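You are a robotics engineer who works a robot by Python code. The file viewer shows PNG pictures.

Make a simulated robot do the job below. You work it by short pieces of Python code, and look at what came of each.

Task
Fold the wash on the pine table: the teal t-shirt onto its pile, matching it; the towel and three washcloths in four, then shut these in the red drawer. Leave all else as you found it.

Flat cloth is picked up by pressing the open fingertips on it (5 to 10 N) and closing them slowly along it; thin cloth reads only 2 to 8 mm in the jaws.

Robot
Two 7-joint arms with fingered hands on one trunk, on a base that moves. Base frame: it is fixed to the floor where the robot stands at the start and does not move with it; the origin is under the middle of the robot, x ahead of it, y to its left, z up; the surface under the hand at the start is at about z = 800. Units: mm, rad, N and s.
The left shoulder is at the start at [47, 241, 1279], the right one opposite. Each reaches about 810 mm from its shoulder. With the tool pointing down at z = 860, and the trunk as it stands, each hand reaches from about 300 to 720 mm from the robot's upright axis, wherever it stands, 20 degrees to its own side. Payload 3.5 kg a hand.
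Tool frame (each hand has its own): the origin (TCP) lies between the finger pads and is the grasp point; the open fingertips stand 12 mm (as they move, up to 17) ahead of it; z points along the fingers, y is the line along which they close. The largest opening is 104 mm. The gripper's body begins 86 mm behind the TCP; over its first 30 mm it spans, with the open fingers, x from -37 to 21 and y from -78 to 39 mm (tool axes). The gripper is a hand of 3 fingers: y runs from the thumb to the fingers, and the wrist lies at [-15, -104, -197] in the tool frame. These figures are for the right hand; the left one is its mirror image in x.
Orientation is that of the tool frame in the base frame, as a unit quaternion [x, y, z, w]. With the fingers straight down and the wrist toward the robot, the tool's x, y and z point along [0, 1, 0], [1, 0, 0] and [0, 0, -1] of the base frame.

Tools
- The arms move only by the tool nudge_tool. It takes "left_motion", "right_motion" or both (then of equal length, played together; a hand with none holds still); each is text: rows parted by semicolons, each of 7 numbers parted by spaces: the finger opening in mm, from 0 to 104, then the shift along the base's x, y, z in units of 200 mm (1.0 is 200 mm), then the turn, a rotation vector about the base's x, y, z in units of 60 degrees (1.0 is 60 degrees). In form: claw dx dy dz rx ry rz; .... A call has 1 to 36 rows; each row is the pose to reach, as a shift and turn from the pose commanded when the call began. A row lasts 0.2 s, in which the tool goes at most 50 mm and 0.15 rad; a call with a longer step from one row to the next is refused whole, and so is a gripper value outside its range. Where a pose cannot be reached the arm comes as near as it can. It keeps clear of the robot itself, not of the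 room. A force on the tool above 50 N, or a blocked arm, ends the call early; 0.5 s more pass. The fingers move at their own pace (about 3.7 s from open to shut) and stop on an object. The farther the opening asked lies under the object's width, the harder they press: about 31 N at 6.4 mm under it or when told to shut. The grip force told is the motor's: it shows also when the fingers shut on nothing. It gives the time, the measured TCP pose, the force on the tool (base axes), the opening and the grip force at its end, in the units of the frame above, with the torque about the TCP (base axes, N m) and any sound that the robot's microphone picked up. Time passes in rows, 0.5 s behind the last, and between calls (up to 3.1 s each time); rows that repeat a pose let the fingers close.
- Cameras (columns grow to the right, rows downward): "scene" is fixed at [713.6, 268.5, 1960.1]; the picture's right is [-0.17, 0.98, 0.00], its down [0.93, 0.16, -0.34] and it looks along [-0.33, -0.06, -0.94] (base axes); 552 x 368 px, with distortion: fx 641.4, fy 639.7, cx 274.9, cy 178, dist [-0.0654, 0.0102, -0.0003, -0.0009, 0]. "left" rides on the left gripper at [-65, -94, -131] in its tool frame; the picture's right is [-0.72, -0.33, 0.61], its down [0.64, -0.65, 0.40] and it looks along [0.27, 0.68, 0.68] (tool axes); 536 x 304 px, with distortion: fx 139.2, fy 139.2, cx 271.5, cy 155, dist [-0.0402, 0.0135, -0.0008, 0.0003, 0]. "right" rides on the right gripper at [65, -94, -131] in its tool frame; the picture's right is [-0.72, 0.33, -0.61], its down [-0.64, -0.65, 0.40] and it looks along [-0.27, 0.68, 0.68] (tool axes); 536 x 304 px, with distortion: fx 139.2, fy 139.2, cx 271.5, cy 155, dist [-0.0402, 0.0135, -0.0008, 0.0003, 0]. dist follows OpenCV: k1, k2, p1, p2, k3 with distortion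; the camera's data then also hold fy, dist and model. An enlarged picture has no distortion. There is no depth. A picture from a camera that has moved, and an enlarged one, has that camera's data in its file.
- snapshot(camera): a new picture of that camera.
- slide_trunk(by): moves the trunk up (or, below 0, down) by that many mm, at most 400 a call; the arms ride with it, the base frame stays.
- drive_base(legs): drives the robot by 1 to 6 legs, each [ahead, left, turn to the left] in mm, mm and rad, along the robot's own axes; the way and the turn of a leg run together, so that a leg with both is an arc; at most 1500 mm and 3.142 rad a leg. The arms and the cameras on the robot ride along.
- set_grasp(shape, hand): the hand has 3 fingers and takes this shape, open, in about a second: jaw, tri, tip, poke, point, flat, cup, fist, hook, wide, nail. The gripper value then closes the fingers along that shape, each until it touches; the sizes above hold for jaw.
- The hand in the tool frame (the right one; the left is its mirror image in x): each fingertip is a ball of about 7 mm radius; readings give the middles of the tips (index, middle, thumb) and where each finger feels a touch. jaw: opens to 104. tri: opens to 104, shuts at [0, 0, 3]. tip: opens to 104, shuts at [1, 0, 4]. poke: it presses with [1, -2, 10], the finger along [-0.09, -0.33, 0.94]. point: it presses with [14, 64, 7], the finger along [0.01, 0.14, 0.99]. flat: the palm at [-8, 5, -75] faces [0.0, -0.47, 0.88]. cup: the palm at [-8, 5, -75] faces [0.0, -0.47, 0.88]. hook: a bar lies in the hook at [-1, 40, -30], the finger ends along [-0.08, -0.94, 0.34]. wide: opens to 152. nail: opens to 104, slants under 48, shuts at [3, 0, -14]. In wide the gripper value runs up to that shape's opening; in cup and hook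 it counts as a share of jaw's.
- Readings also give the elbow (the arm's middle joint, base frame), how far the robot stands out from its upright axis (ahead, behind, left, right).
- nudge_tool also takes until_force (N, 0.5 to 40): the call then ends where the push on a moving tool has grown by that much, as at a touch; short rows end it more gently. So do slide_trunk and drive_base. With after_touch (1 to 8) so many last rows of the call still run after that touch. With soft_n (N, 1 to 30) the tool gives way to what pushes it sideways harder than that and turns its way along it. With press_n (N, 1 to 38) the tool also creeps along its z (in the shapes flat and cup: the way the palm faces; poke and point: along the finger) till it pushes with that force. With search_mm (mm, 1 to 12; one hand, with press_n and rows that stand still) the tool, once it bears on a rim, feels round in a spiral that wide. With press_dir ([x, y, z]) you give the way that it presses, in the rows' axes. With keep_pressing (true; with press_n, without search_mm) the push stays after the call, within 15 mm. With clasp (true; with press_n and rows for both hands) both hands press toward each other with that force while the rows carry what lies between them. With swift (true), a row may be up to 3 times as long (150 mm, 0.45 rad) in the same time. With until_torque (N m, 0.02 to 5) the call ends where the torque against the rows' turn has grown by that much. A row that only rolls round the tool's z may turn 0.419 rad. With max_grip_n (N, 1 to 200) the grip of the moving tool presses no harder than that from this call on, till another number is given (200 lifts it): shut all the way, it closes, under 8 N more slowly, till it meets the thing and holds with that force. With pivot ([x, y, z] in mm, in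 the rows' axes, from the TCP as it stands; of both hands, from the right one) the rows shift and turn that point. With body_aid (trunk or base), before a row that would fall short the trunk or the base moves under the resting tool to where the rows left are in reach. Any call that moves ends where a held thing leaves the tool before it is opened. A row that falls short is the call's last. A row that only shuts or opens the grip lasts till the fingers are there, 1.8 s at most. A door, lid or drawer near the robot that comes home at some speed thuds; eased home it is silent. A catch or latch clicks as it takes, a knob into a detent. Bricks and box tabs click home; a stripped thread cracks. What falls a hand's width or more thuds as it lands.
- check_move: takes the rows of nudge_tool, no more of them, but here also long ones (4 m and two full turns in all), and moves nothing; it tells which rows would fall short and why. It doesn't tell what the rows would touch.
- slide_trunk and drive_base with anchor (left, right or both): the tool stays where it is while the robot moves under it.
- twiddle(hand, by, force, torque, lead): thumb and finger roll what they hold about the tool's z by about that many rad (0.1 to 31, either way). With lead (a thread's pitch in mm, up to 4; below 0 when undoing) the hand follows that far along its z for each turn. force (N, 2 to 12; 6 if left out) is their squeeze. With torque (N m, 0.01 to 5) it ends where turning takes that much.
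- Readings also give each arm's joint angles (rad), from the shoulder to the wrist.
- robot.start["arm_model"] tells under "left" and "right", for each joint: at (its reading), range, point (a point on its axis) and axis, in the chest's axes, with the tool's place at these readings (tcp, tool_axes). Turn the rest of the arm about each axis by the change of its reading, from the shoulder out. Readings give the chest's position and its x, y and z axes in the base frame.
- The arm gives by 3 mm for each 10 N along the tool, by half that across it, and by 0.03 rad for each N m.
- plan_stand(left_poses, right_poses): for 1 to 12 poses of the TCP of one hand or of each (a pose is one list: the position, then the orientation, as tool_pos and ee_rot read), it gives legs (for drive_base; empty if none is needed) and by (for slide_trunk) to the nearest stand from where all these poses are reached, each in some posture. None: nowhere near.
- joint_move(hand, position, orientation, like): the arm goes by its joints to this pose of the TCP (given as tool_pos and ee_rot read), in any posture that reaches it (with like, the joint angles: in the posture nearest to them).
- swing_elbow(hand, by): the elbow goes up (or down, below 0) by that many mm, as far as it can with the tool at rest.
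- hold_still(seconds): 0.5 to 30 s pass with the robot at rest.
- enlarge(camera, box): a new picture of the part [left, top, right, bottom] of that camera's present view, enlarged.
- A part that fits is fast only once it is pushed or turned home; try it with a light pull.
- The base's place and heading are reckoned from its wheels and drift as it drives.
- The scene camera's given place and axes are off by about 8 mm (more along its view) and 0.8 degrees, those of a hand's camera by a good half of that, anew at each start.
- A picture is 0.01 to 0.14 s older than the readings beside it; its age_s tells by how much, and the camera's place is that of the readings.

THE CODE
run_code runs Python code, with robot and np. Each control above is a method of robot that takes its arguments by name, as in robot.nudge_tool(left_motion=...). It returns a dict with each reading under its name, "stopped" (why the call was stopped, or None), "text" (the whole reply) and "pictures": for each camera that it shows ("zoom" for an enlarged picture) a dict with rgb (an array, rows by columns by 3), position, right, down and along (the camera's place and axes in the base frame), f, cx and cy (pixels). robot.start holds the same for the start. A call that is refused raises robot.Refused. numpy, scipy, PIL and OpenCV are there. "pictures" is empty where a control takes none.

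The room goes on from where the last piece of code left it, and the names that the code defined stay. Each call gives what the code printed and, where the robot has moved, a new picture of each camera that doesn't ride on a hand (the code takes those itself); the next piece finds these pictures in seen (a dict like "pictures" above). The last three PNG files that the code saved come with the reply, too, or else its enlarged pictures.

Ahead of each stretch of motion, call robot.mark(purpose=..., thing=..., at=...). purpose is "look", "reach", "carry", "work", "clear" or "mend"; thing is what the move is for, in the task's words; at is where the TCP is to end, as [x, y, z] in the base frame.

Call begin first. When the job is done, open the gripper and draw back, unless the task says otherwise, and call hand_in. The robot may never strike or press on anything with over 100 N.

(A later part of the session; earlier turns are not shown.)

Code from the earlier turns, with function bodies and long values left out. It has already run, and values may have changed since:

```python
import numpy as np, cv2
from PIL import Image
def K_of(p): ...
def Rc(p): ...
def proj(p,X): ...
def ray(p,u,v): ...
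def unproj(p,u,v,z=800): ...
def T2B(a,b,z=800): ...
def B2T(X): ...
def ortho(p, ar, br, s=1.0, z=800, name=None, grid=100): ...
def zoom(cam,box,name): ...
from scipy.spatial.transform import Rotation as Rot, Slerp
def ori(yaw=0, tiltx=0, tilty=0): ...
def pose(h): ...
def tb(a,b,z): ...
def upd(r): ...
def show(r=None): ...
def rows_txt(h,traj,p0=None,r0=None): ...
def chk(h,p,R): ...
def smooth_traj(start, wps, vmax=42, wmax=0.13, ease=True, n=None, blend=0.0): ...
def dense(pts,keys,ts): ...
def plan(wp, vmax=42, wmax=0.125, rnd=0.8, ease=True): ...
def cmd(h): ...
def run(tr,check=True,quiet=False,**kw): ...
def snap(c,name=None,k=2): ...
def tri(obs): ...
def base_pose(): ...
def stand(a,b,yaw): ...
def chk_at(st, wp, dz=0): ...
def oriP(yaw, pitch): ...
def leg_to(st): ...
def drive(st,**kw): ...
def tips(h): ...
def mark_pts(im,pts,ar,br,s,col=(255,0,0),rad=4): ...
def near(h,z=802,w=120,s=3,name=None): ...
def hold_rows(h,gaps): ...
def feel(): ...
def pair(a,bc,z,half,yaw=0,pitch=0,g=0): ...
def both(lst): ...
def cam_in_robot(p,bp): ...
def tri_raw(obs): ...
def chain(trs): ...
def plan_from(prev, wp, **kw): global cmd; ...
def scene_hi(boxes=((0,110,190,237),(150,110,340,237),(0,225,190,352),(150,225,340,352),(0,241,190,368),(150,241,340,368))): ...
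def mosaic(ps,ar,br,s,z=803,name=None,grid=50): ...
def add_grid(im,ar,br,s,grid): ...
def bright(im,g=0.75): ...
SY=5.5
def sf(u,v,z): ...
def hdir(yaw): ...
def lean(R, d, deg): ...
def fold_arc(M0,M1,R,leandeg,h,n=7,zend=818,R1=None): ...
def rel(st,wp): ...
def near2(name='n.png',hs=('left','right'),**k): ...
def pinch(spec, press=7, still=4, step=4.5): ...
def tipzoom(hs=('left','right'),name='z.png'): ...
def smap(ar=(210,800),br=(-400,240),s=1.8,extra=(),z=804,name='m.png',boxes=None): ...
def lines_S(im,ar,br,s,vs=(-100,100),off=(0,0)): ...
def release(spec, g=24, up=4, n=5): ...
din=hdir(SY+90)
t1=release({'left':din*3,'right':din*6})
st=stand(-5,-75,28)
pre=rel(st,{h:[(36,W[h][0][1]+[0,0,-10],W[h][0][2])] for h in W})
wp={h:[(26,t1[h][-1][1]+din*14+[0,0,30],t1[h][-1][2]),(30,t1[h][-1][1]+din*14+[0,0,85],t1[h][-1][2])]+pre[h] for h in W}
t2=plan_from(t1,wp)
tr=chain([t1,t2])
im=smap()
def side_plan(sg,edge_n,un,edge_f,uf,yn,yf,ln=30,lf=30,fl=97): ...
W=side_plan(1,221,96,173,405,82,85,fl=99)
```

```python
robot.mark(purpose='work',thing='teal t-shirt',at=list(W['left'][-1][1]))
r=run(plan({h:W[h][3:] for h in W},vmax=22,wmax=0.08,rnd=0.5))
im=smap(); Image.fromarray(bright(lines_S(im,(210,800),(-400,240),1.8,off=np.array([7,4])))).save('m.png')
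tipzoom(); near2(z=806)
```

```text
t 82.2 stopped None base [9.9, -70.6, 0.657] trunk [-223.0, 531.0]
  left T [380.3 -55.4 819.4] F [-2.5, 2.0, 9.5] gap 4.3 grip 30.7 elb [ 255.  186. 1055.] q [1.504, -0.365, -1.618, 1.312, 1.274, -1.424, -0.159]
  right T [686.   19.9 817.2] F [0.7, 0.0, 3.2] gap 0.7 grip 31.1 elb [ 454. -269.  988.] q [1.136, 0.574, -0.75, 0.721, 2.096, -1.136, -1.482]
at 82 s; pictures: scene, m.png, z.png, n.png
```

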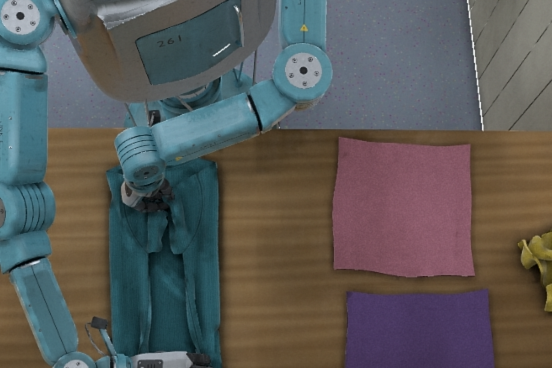

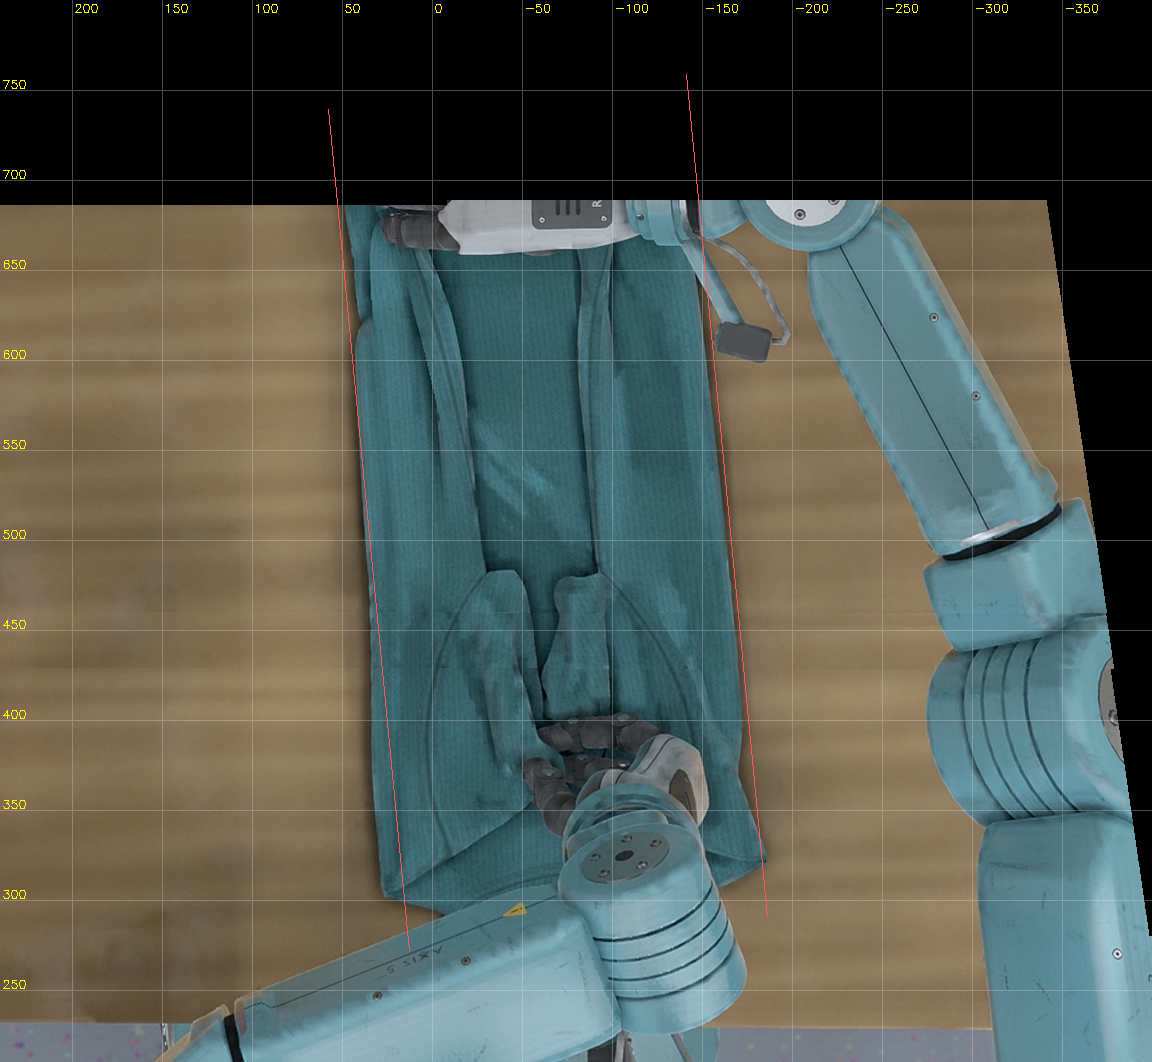

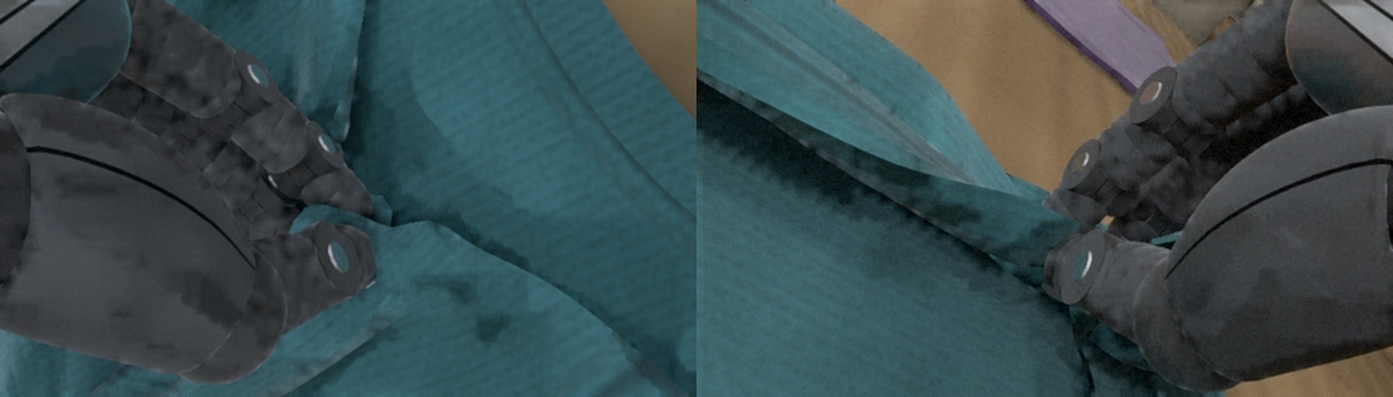

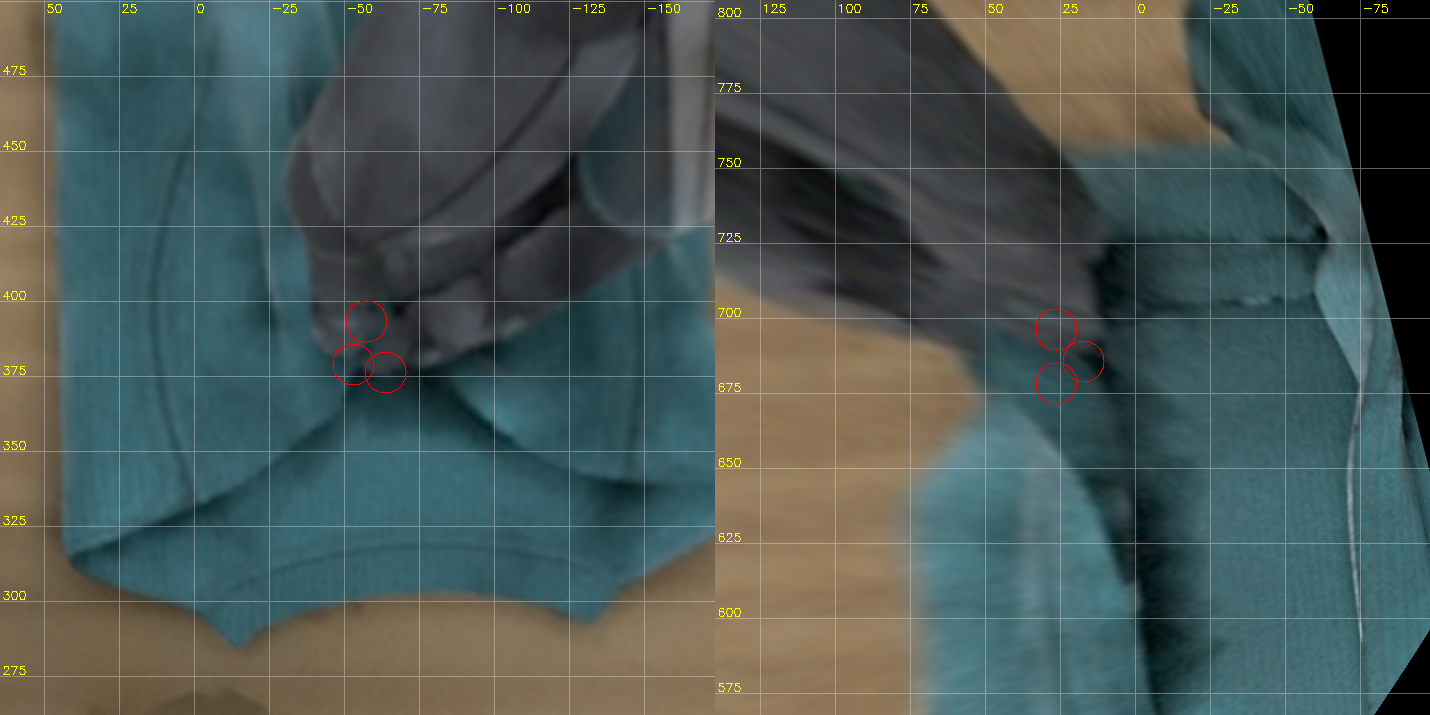

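```python
def half_plan(yw=22,hv=70,ue=24,uend=441,pitch=15,d=44,voff=0):
    w={}
    for h,sg in(('left',1),('right',-1)):
        R=ori(SY-sg*yw); dv=hdir(SY-sg*yw)
        E=sf(ue,voff+sg*(hv+14),813)   # where the closing line crosses the edge
        p0=E+dv*(d-25); p1=E+dv*(d-7)
        uM=ue+(d-7)*np.cos(np.radians(yw))
        M1=p1+hdir(SY)*(uend-uM)
        w[h]=[(36,p0+[0,0,80],R),(36,p0,R),(0,p1,R)]+fold_arc(p1,M1,R,-pitch,165,n=9,zend=835)
    return w
for sa in(-5,-25,-45):
  for yw in(22,35):
    w=half_plan(yw)
    w['right']=[(30,sf(330,-90,920),ori(50))]+w['right']; w['left']=[(30,sf(80,100,920),ori(-50))]+w['left']
    print(sa,yw,chk_at(stand(sa,-95,5),w)[:420].replace('\n',' | '))
```

```text
-5 22 left hand would fall short: row 2, 3, 4, 5 (row 2: joint 4 at its end (1 is at the shoulder); short by 43.0 mm and 0.489 rad; another posture of the arm reaches the last pose; with body_aid the robot looks for a place from which the rows are in reach) | right hand would fall short: row 2, 3, 4, 5, 6 (row 2: joint 4 at its end (1 is at the shoulder); short by 54.0 mm and 0.07 rad; another posture of the arm reaches the 
-5 35 left hand would fall short: row 2, 3 (row 2: joint 4 at its end (1 is at the shoulder); short by 43.0 mm and 0.279 rad; another posture of the arm reaches the last pose; with body_aid the robot looks for a place from which the rows are in reach) | right hand would fall short: row 2, 3, 5, 6 (row 2: joint 4 at its end (1 is at the shoulder); short by 47.0 mm and 0.035 rad; another posture of the arm reaches the last pos
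-25 22 left hand would fall short: row 2, 3 (row 2: joint 4 at its end (1 is at the shoulder); short by 25.0 mm and 0.279 rad; another posture of the arm reaches the last pose; with body_aid the robot looks for a place from which the rows are in reach) | right hand would fall short: row 2, 3 (row 2: joint 4 at its end (1 is at the shoulder); short by 34.0 mm and 0.052 rad; another posture of the arm reaches the last pose; wit
-25 35 left hand would fall short: row 2, 3 (row 2: joint 4 at its end (1 is at the shoulder); short by 19.0 mm and 0.105 rad; another posture of the arm reaches the last pose; with body_aid the robot looks for a place from which the rows are in reach) | right hand would fall short: row 2, 3 (row 2: joint 4 at its end (1 is at the shoulder); short by 28.0 mm and 0.017 rad; another posture of the arm reaches the last pose; wit
-45 22 right hand would fall short: row 2, 3 (row 2: joint 4 at its end (1 is at the shoulder); short by 14.0 mm and 0.017 rad; the last pose is in reach with the trunk moved by -100.0 mm; with body_aid the robot looks for a place from which the rows are in reach)
-45 35 left hand would fall short: row 13 (row 13: the arm is stretched; short by 15.0 mm and 0.0 rad; the last pose is in reach with the trunk moved by -100.0 mm; with body_aid the robot looks for a place from which the rows are in reach) | right hand would fall short: row 2 (row 2: joint 4 at its end (1 is at the shoulder); short by 8.0 mm and 0.0 rad; the last pose is in reach with the trunk moved by -100.0 mm; with body_a
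at 82 s; pictures: scene
```

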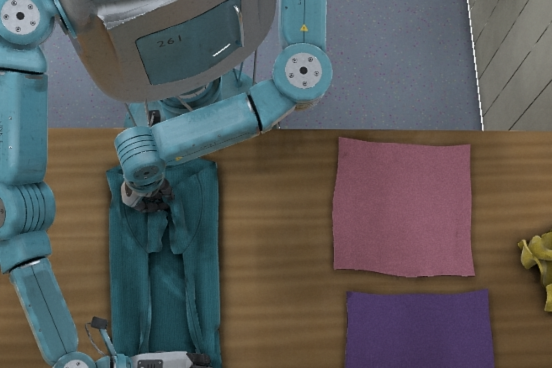

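```python
for sa in(-45,-55,-65):
  for yw,pt in((22,22),(28,28)):
    w=half_plan(yw,pitch=pt)
    for h in w: w[h][0]=(36,w[h][1][1]+[10,0,60],w[h][1][2])
    w['right']=[(30,sf(330,-90,920),ori(50))]+w['right']; w['left']=[(30,sf(120,100,900),ori(-50))]+w['left']
    print(sa,yw,chk_at(stand(sa,-115,5.5),w)[:420].replace('\n',' | '))
```

```text
-45 22 every row is in reach
-45 28 every row is in reach
-55 22 every row is in reach
-55 28 every row is in reach
-65 22 every row is in reach
-65 28 every row is in reach
at 82 s; pictures: scene
```

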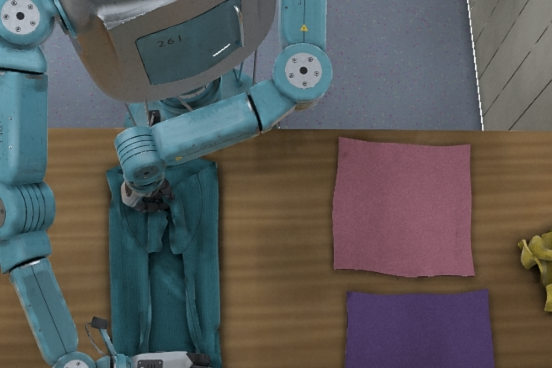

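```python
din=hdir(SY-90)
robot.mark(purpose='clear',thing='teal t-shirt',at=list(pose('left')[0]+[0,0,70]))
t1=release({'left':din*6+[0,0,5],'right':din*3+[0,0,3]})
W=half_plan(22,pitch=22)
st=stand(-55,-115,5.5)
pre=rel(st,{h:[(36,W[h][1][1]+[10,0,62],W[h][1][2])] for h in W})
wp={h:[(26,t1[h][-1][1]+din*12+[0,0,30],t1[h][-1][2]),(30,t1[h][-1][1]+din*12+[0,0,70],t1[h][-1][2])]+pre[h] for h in W}
t2=plan_from(t1,wp)
tr=chain([t1,t2]); print(len(tr['left']))
r=run(tr)
robot.mark(purpose='reach',thing='teal t-shirt',at=list(W['left'][1][1]))
r=drive(st)
near2(z=805); PL=snap('left','l.png'); im=smap(extra=[PL]); Image.fromarray(bright(lines_S(im,(210,800),(-400,240),1.8,off=np.array([7,4])))).save('m.png')
```

```text
20
t 86.9 stopped None base [9.9, -70.7, 0.657] trunk [-223.0, 531.0]
  left T [313.9 177.5 872.5] F [0.3, -0.6, 0.2] gap 35.6 grip 0.1 elb [ 104.  442. 1070.] q [1.548, 0.667, -1.606, 2.443, 0.688, -1.48, 1.412]
  right T [385.4  40.4 872.6] F [-0.2, 0.1, 0.4] gap 35.0 grip 0.0 elb [ 451. -287.  986.] q [1.148, 0.651, -1.201, 2.457, 0.616, -1.676, 1.136]
t 88.6 stopped None base [-40.8, -125.4, 0.271] trunk [-224.0, 530.0]
  left T [332.3  -7.6 871.9] F [0.2, -0.2, -0.2] gap 35.6 grip 0.0 elb [ 239.  317. 1070.] q [1.548, 0.663, -1.607, 2.442, 0.688, -1.48, 1.412]
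  right T [ 346.3 -161.2  872.5] F [0.1, 0.0, 0.2] gap 35.0 grip 0.1 elb [ 282. -488.  986.] q [1.148, 0.651, -1.201, 2.457, 0.616, -1.674, 1.134]
  base T [ -62.  -116.4    0. ] 5.53
at 89 s; pictures: scene, n.png, l.png, m.png
```

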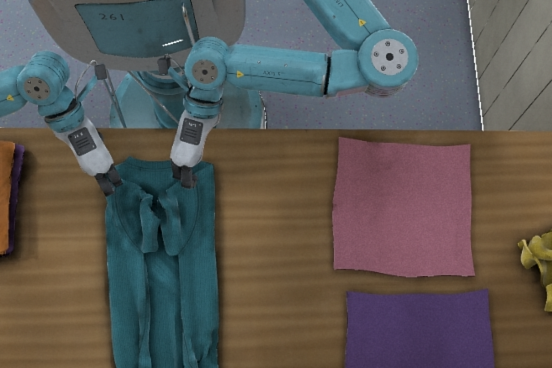

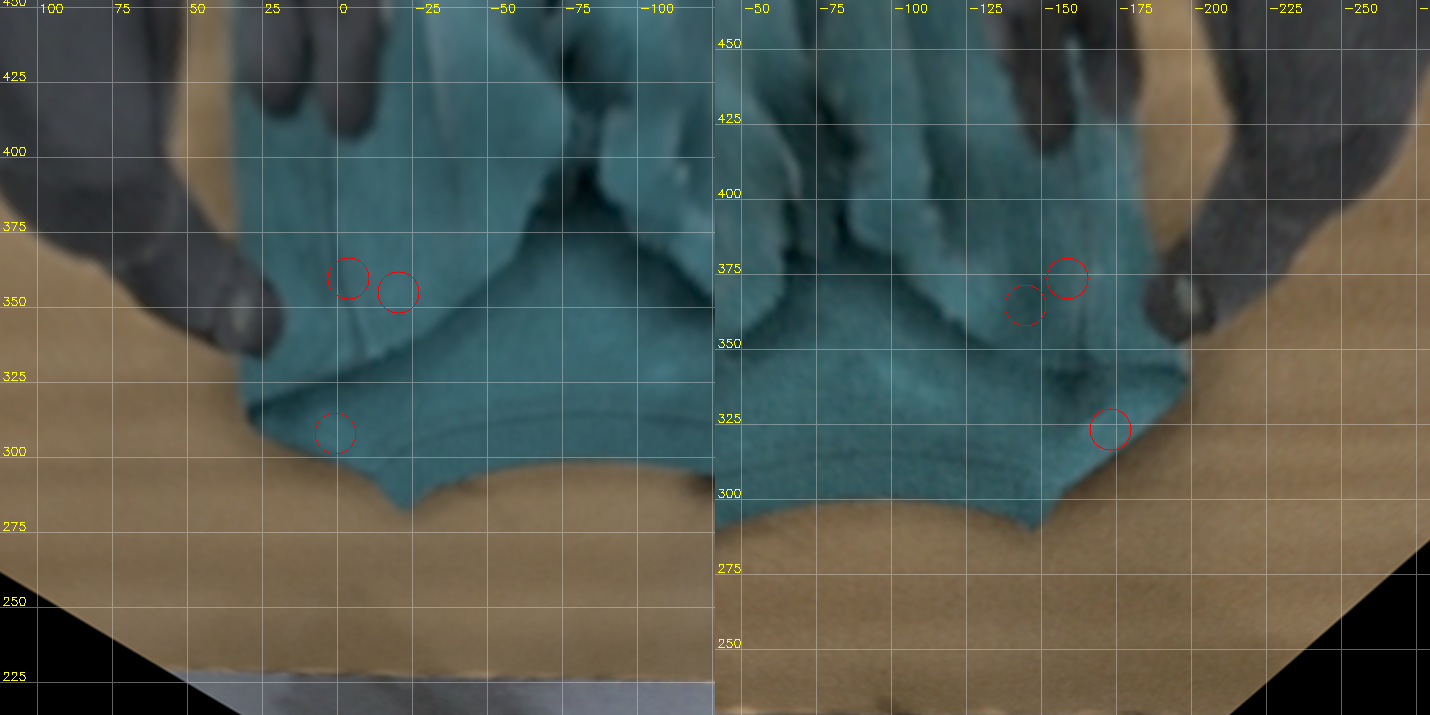

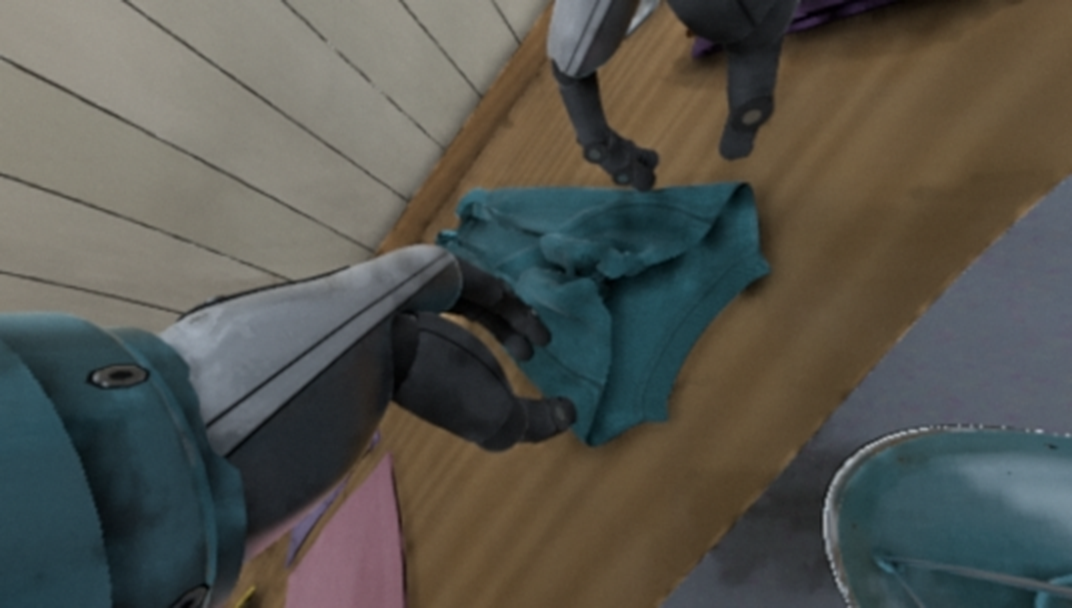

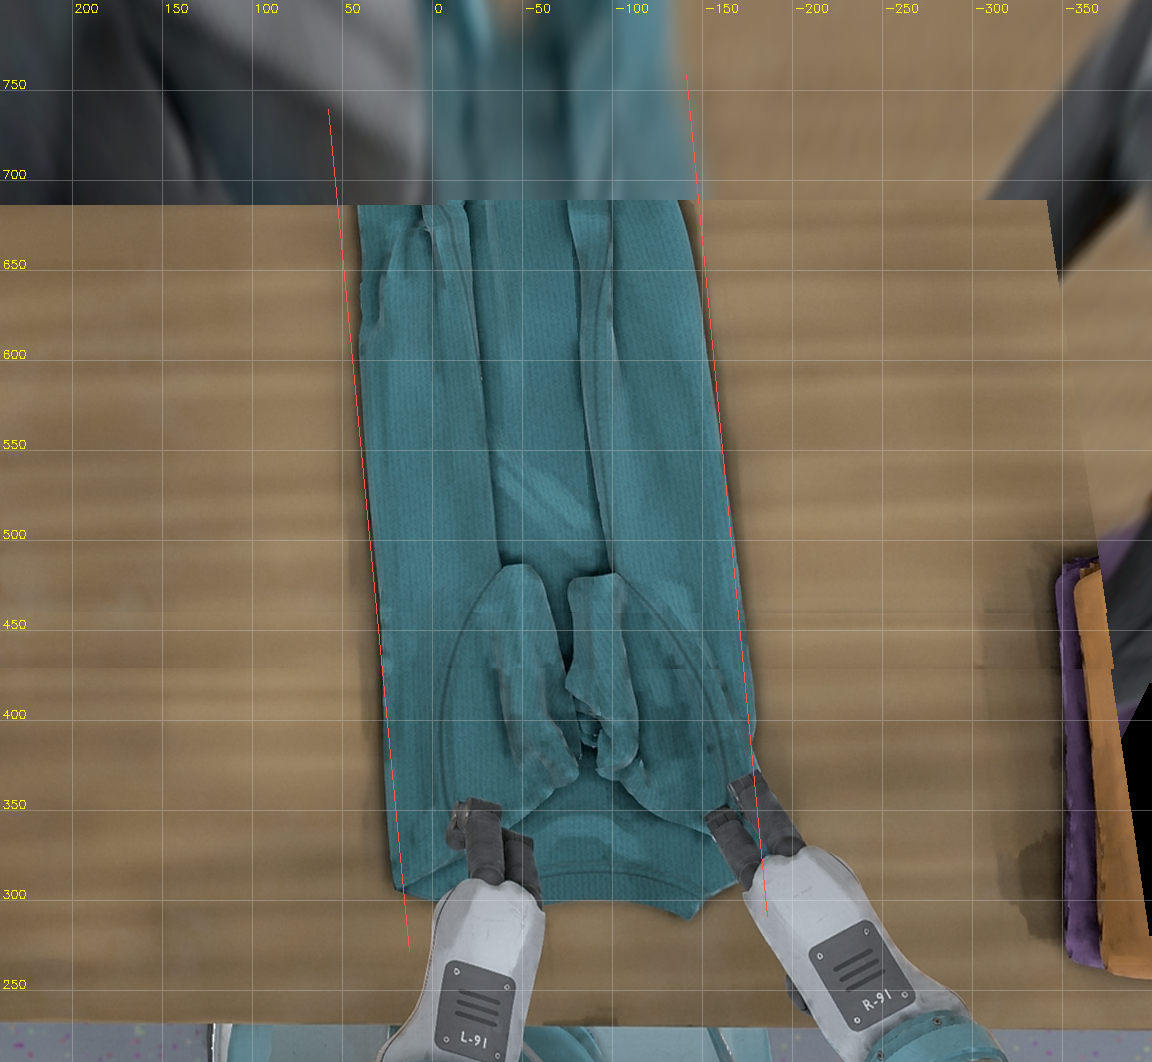

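```python
SO=np.array([286.,-84])
G={'left':(tb(324,0,820),-16.5),'right':(tb(337,-165,820),27.5)}
r=run(plan({h:[(42,G[h][0],ori(G[h][1]))] for h in G}))
r=pinch({h:(42,hdir(G[h][1])*21) for h in G})
tipzoom()
```

```text
t 90.1 stopped None base [-41.0, -125.6, 0.271] trunk [-224.0, 530.0]
  left T [ 3.235e+02 -2.000e-01  8.197e+02] F [0.4, -0.1, 0.2] gap 41.6 grip 0.1 elb [ 223.  323. 1037.] q [1.417, 0.695, -1.7, 2.414, 0.49, -1.422, 1.417]
  right T [ 337.2 -164.7  819.6] F [-0.5, -0.1, 1.2] gap 40.6 grip 0.1 elb [ 257. -500.  962.] q [1.021, 0.688, -1.302, 2.426, 0.417, -1.566, 1.129]
t 93.9 stopped None base [-41.0, -125.6, 0.271] trunk [-224.0, 530.0]
  left T [342.7  -7.  813.7] F [-1.6, -5.3, 2.5] gap 6.6 grip 31.2 elb [ 228.  316. 1034.] q [1.412, 0.665, -1.684, 2.33, 0.503, -1.375, 1.382]
  right T [ 354.1 -154.5  813.8] F [-2.4, -2.0, 7.7] gap 6.9 grip 30.7 elb [ 262. -491.  960.] q [1.028, 0.656, -1.293, 2.346, 0.424, -1.524, 1.1]
    left [[-4.2, 10.3, 3.1], [11.8, 6.0, 0.8], [-0.8, -0.3, -1.1]] [-0.04, -0.08, -0.09]
    right [[5.8, 10.3, 2.5], [-10.9, 8.5, 2.2], [1.3, -3.7, 0.0]] [0.0, -0.1, -0.02]
at 94 s; pictures: scene, z.png
```

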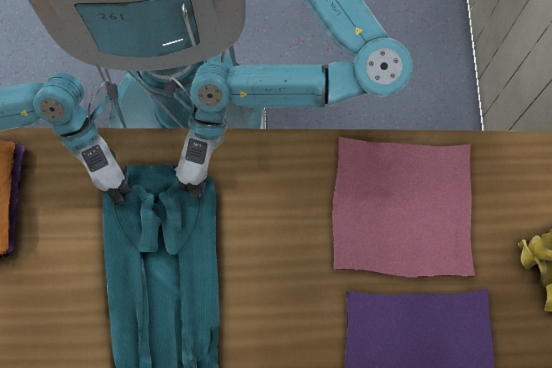

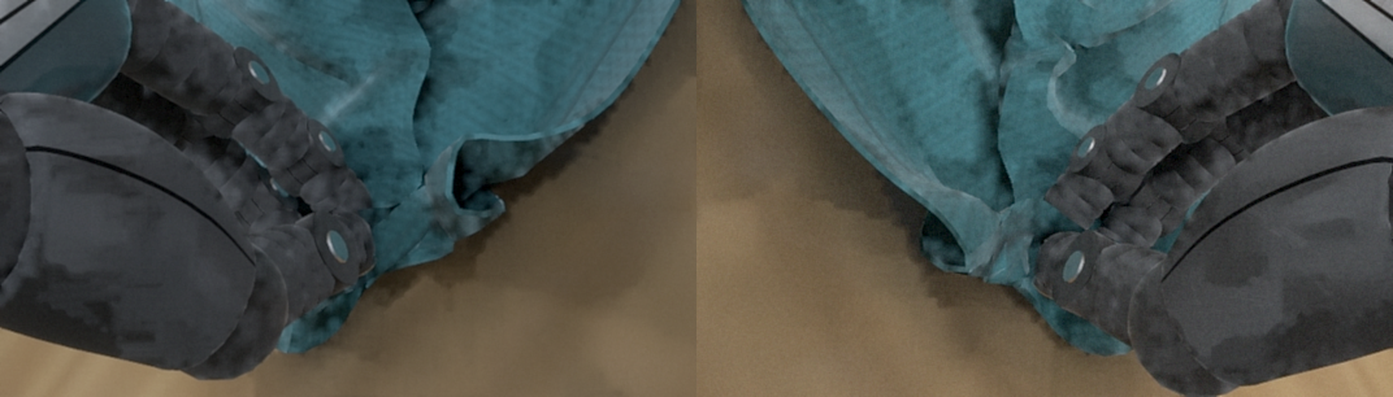

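```python
def uv(p):
    t=B2T(p)[:2]-SO; c,s=np.cos(np.radians(SY)),np.sin(np.radians(SY)); return np.array([t[0]*c+t[1]*s,-t[0]*s+t[1]*c])
W={}
for h,sg in(('left',1),('right',-1)):
    p,R=pose(h); u,v=uv(p); print(h,u,v)
    W[h]=fold_arc(p,sf(u+368,v+sg*3,813),R,-22,158,n=10,zend=842)
robot.mark(purpose='work',thing='teal t-shirt',at=list(W['left'][-1][1]))
r=run(plan(W,vmax=28,rnd=0.5))
PL=snap('left','l.png'); PR=snap('right','r.png'); im=smap(extra=[PL,PR],z=815)
```

```text
left 63.806103562162576 71.19848974469505
right 61.068807993546606 -76.75085027738831
t 99.0 stopped None base [-41.0, -125.6, 0.271] trunk [-224.0, 530.0]
  left T [709.3  31.9 839.3] F [0.0, 0.9, 0.2] gap 2.6 grip 30.5 elb [ 295.  177. 1044.] q [1.487, 0.159, -1.491, 0.752, 0.731, -0.49, 0.578]
  right T [ 721.4 -122.4  839.4] F [-0.2, 0.3, 1.4] gap 4.6 grip 31.0 elb [ 333. -339. 1012.] q [1.339, 0.143, -1.093, 0.794, 0.548, -0.6, 0.354]
at 99 s; pictures: scene, l.png, r.png, m.png
```

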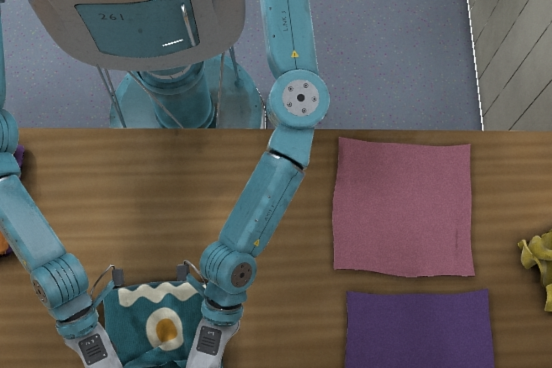

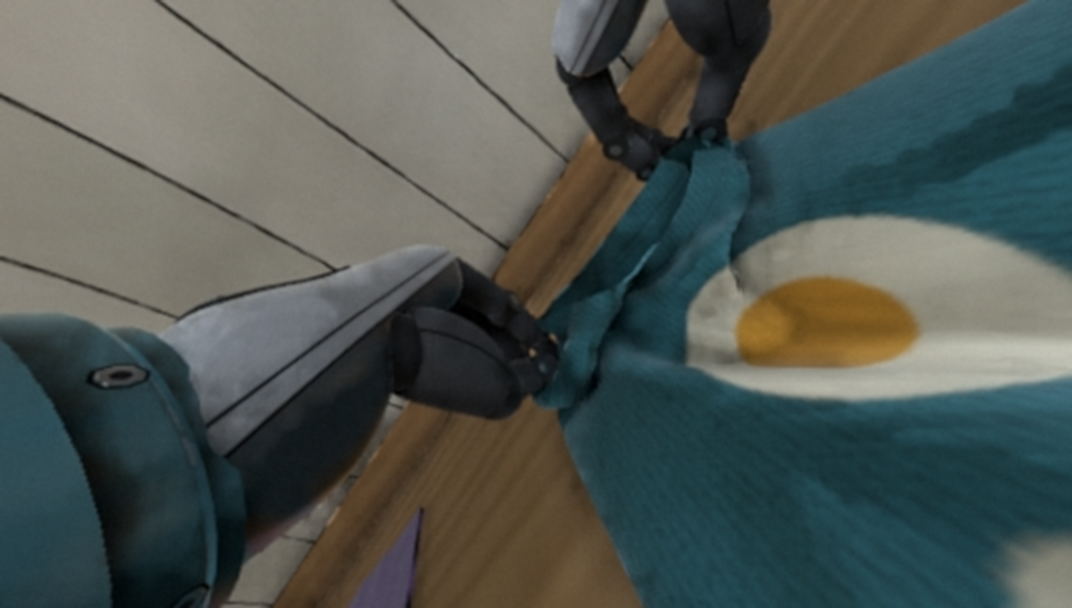

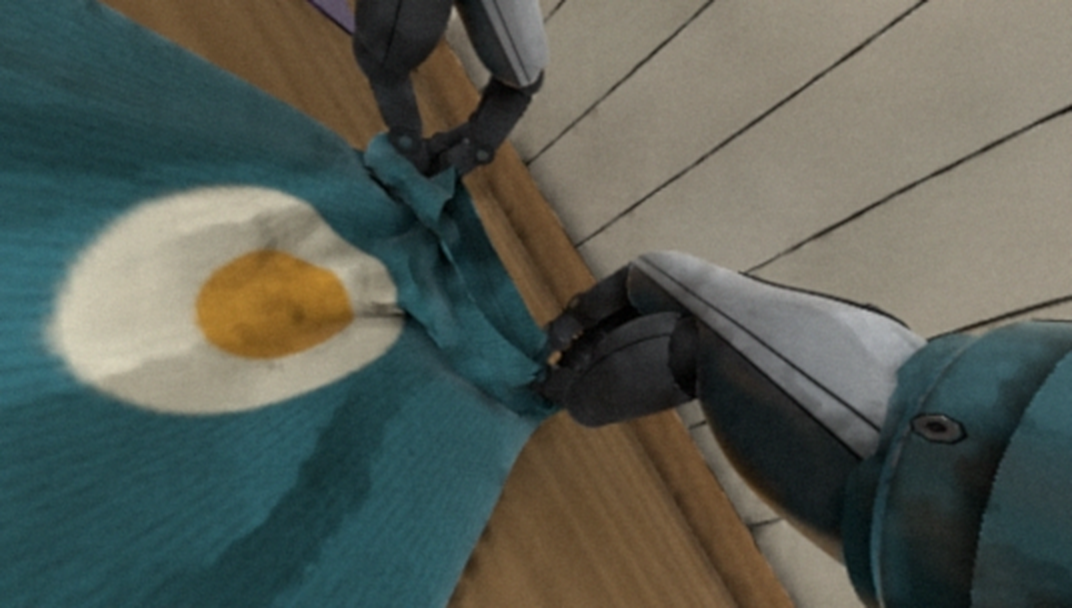

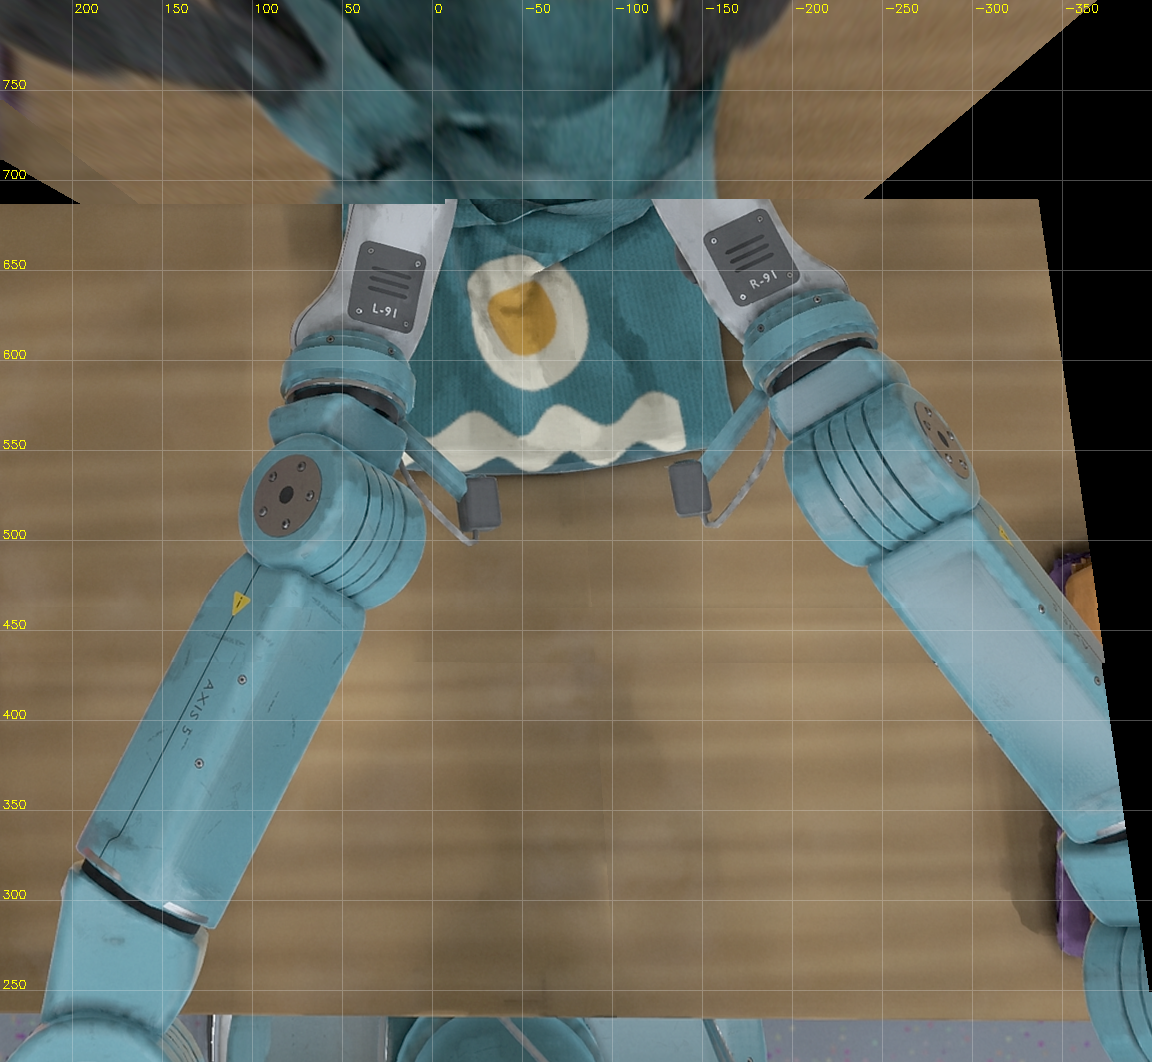

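```python
robot.mark(purpose='clear',thing='teal t-shirt',at=list(pose('left')[0]+[0,0,60]))
t1=release({'left':hdir(SY)*8+hdir(SY+90)*3,'right':hdir(SY)*8-hdir(SY+90)*3},g=26,up=5)
def oriS(yaw,pitch,ax=None):
    ax=SY if ax is None else ax
    return Rot.from_rotvec(-np.radians(pitch)*hdir(ax+90))*ori(ax+yaw)
wp={}
for h,sg in(('left',1),('right',-1)):
    p,R=t1[h][-1][1:]
    wp[h]=[(32,p+[0,0,45]+hdir(SY)*6,R),(40,sf(370,sg*76,915),oriS(-sg*16,18)),(42,sf(268,sg*76,880),oriS(-sg*10,12))]
t2=plan_from(t1,wp)
r=run(chain([t1,t2]))
PL=snap('left','l.png'); PR=snap('right'); near2(z=815,w=120)
Z=zoom('scene',[80,255,250,368],'z.png')
```

```text
t 101.8 stopped None base [-40.9, -125.6, 0.271] trunk [-224.0, 530.0]
  left T [545.5  17.2 879.8] F [0.4, 1.2, 0.2] gap 41.2 grip 0.1 elb [ 262.  278. 1057.] q [1.503, 0.508, -1.48, 1.756, 0.541, -1.227, 1.192]
  right T [ 560.5 -134.2  879.7] F [0.2, 0.2, 0.4] gap 42.2 grip 0.0 elb [ 310. -426.  987.] q [1.206, 0.429, -1.094, 1.756, 0.386, -1.358, 0.927]
at 102 s; pictures: scene, l.png, n.png, z.png
```

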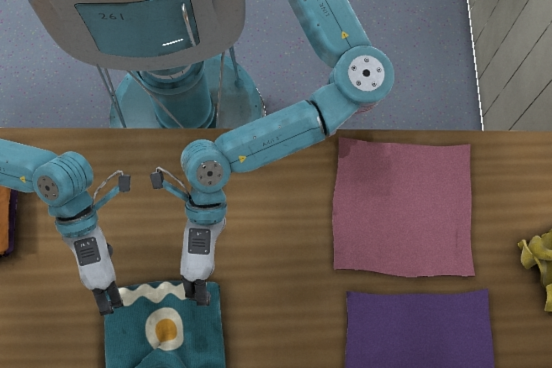

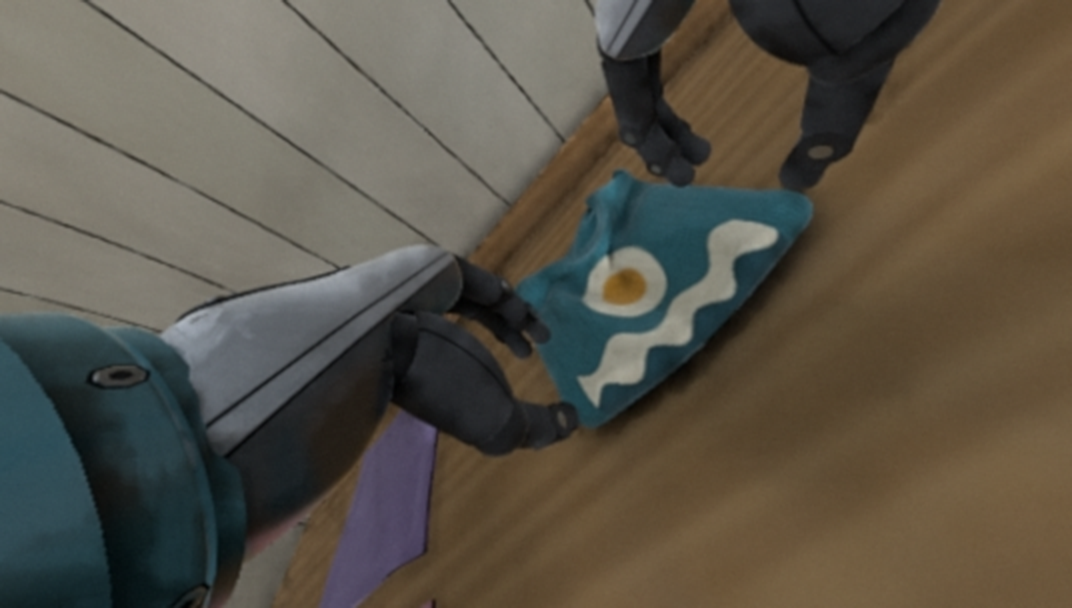

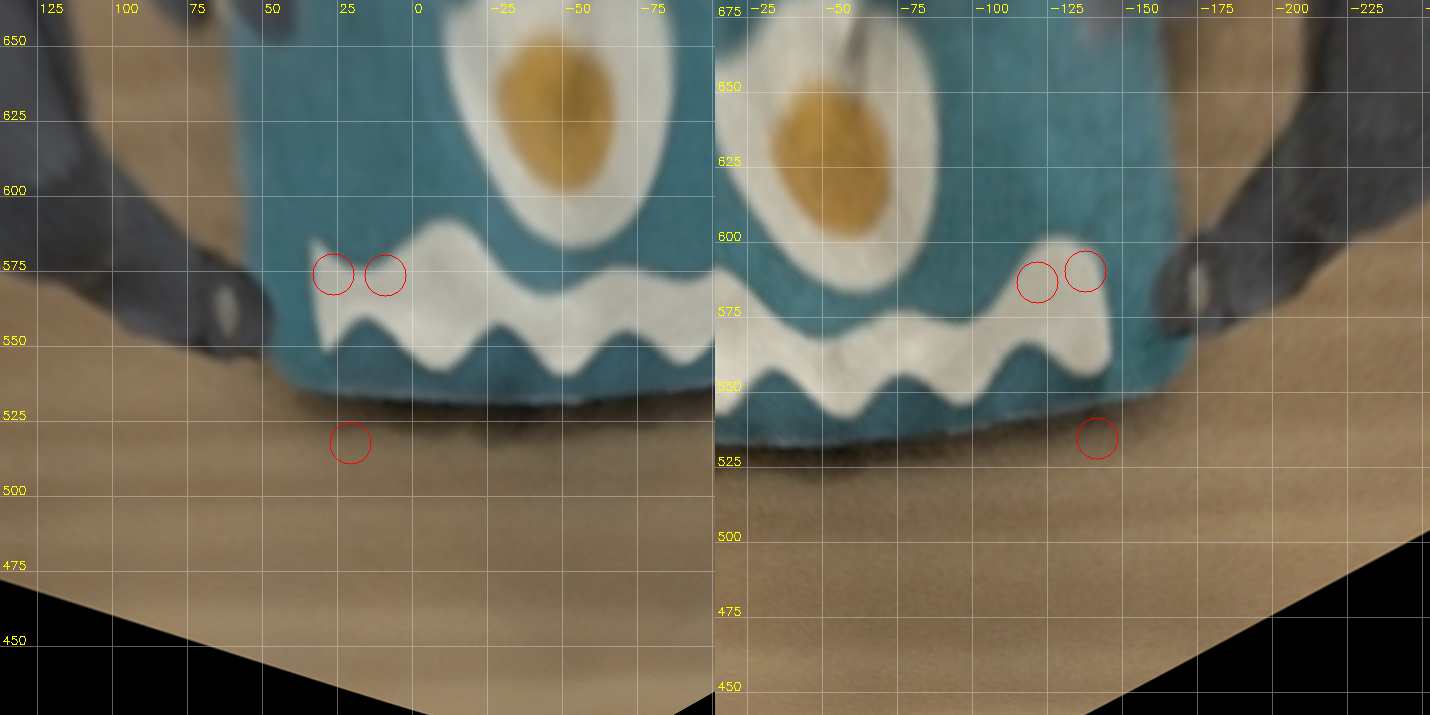

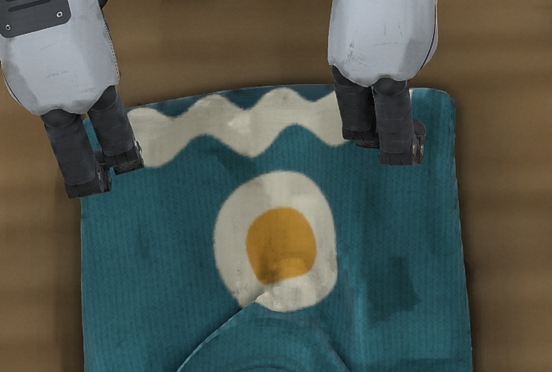

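```python
ZL=zoom('left',[245,70,385,160],'z1.png'); ZR=zoom('right',[155,70,295,160],'z2.png')
Image.fromarray(bright(np.hstack([ZL['rgb'],ZR['rgb']]))).save('z1.png')
a=ortho(PL,(500,700),(-200,70),3,z=820,grid=0); b=ortho(PR,(500,700),(-200,70),3,z=820,grid=0)
best=[]
for (ar,br) in [((545,600),(-140,-95)),((545,600),(-80,-20)),((545,600),(-20,35)),((590,670),(-90,-15))]:
    sc=[]
    for z in np.arange(805,850,1.):
        a=ortho(PL,ar,br,2,z=z,grid=0).astype(float).mean(2); b=ortho(PR,ar,br,2,z=z,grid=0).astype(float).mean(2)
        sc.append((np.corrcoef(a.ravel(),b.ravel())[0,1],z))
    print(ar,br,max(sc))
```

```text
(545, 600) (-140, -95) (np.float64(0.9590720625534848), np.float64(805.0))
(545, 600) (-80, -20) (np.float64(0.9411882481065622), np.float64(805.0))
(545, 600) (-20, 35) (np.float64(0.9619849200279991), np.float64(805.0))
(590, 670) (-90, -15) (np.float64(0.9059523632809828), np.float64(805.0))
at 102 s; pictures: z2.png, z1.png
```

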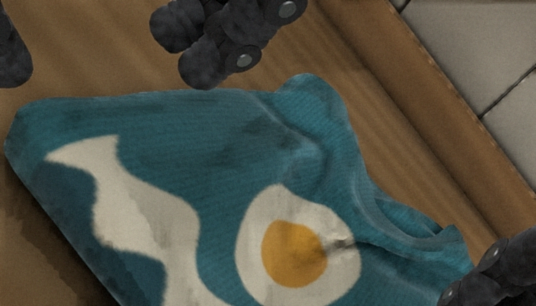

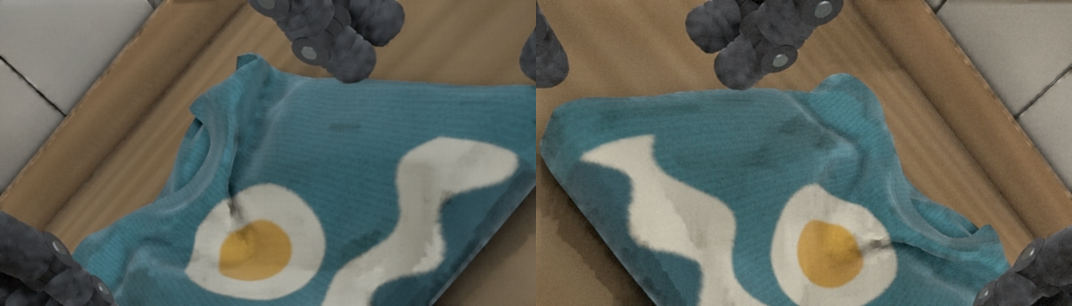

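```python
robot.mark(purpose='reach',thing='teal t-shirt',at=list(tb(547,19,818)))
G={'left':(tb(547,19,826),oriS(-10,12),SY-10),'right':(tb(561,-136,826),oriS(10,12),SY+10)}
r=run(plan({h:[(42,G[h][0],G[h][1])] for h in G}))
r=pinch({h:(42,hdir(SY)*17) for h in G},press=8,still=6)
tipzoom()
```

```text
t 102.7 stopped None base [-40.9, -125.6, 0.271] trunk [-224.0, 530.0]
  left T [547.2  18.8 826.3] F [0.3, 0.9, 0.1] gap 41.2 grip 0.1 elb [ 256.  274. 1032.] q [1.417, 0.496, -1.529, 1.686, 0.436, -1.129, 1.241]
  right T [ 560.7 -136.   826.4] F [-0.5, 1.0, 1.0] gap 42.2 grip 0.0 elb [ 296. -428.  964.] q [1.119, 0.431, -1.126, 1.691, 0.311, -1.239, 0.939]
t 106.7 stopped None base [-41.0, -125.6, 0.271] trunk [-224.0, 530.0]
  left T [566.2  18.7 815.8] F [-3.1, -0.5, 7.4] gap 7.3 grip 30.8 elb [ 261.  263. 1026.] q [1.401, 0.457, -1.522, 1.573, 0.435, -1.056, 1.206]
  right T [ 579.4 -134.1  816.5] F [-2.9, -0.6, 7.6] gap 7.6 grip 30.8 elb [ 298. -418.  964.] q [1.124, 0.396, -1.124, 1.581, 0.311, -1.166, 0.908]
    left [[-5.2, 10.8, 3.6], [10.1, 8.8, 3.3], [-2.8, -7.1, 0.7]] [-0.12, -0.06, -0.12]
    right [[6.5, 11.2, 3.7], [-11.2, 9.3, 3.2], [2.3, -6.2, 1.3]] [-0.02, -0.04, -0.01]
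at 107 s; pictures: scene, z.png
```

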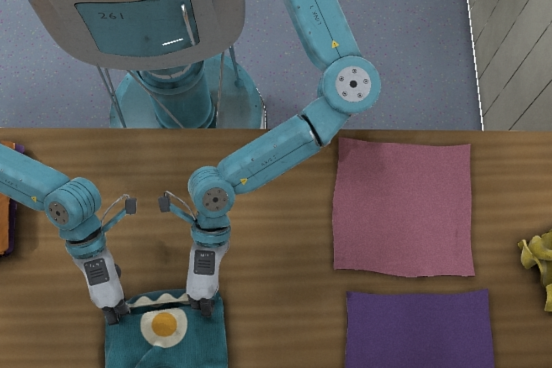

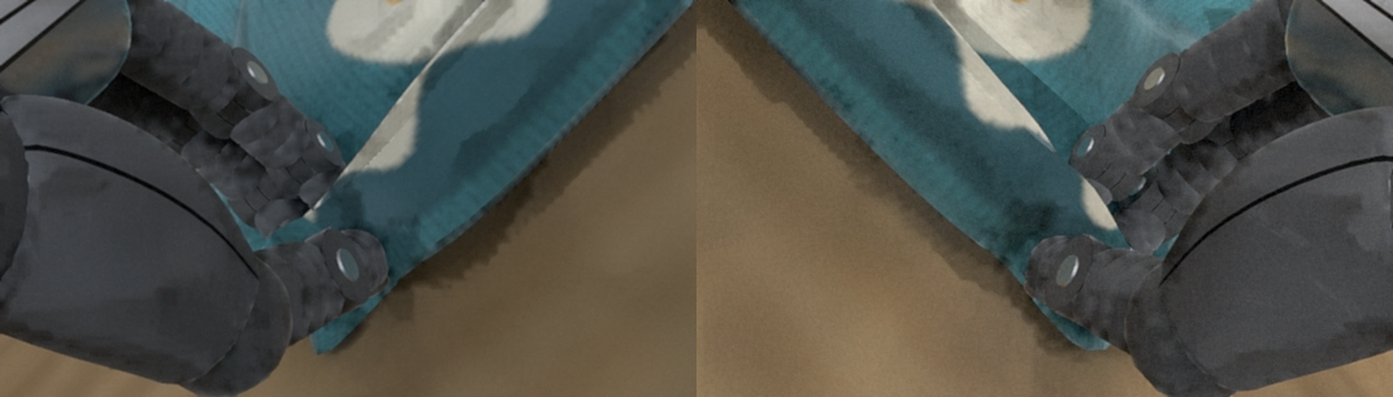

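```python
robot.mark(purpose='carry',thing='teal t-shirt',at=list(tb(285,-370,850)))
wp={}
for h,sg in(('left',1),('right',-1)):
    p,R=pose(h); wp[h]=[(0,p+hdir(SY)*12+[0,0,110]+hdir(SY+90)*sg*1,R),(0,p-hdir(SY)*20+[0,0,280]+hdir(SY+90)*sg*2,R)]
r=run(plan(wp,vmax=28))
PL=snap('left','l.png'); PR=snap('right','r.png'); Z=zoom('scene',[30,160,250,307],'z.png')
```

```text
t 109.8 stopped None base [-41.0, -125.6, 0.271] trunk [-224.0, 530.0]
  left T [ 547.    21.  1090.6] F [0.7, -0.3, -1.1] gap 7.3 grip 31.6 elb [ 274.  269. 1165.] q [1.876, 0.468, -1.26, 1.679, 0.969, -1.477, 0.965]
  right T [ 560.6 -137.5 1092.4] F [-0.7, 1.0, -0.6] gap 3.3 grip 30.5 elb [ 351. -398. 1101.] q [1.62, 0.335, -0.887, 1.677, 0.728, -1.703, 0.768]
at 111 s; pictures: scene, l.png, r.png, z.png
```

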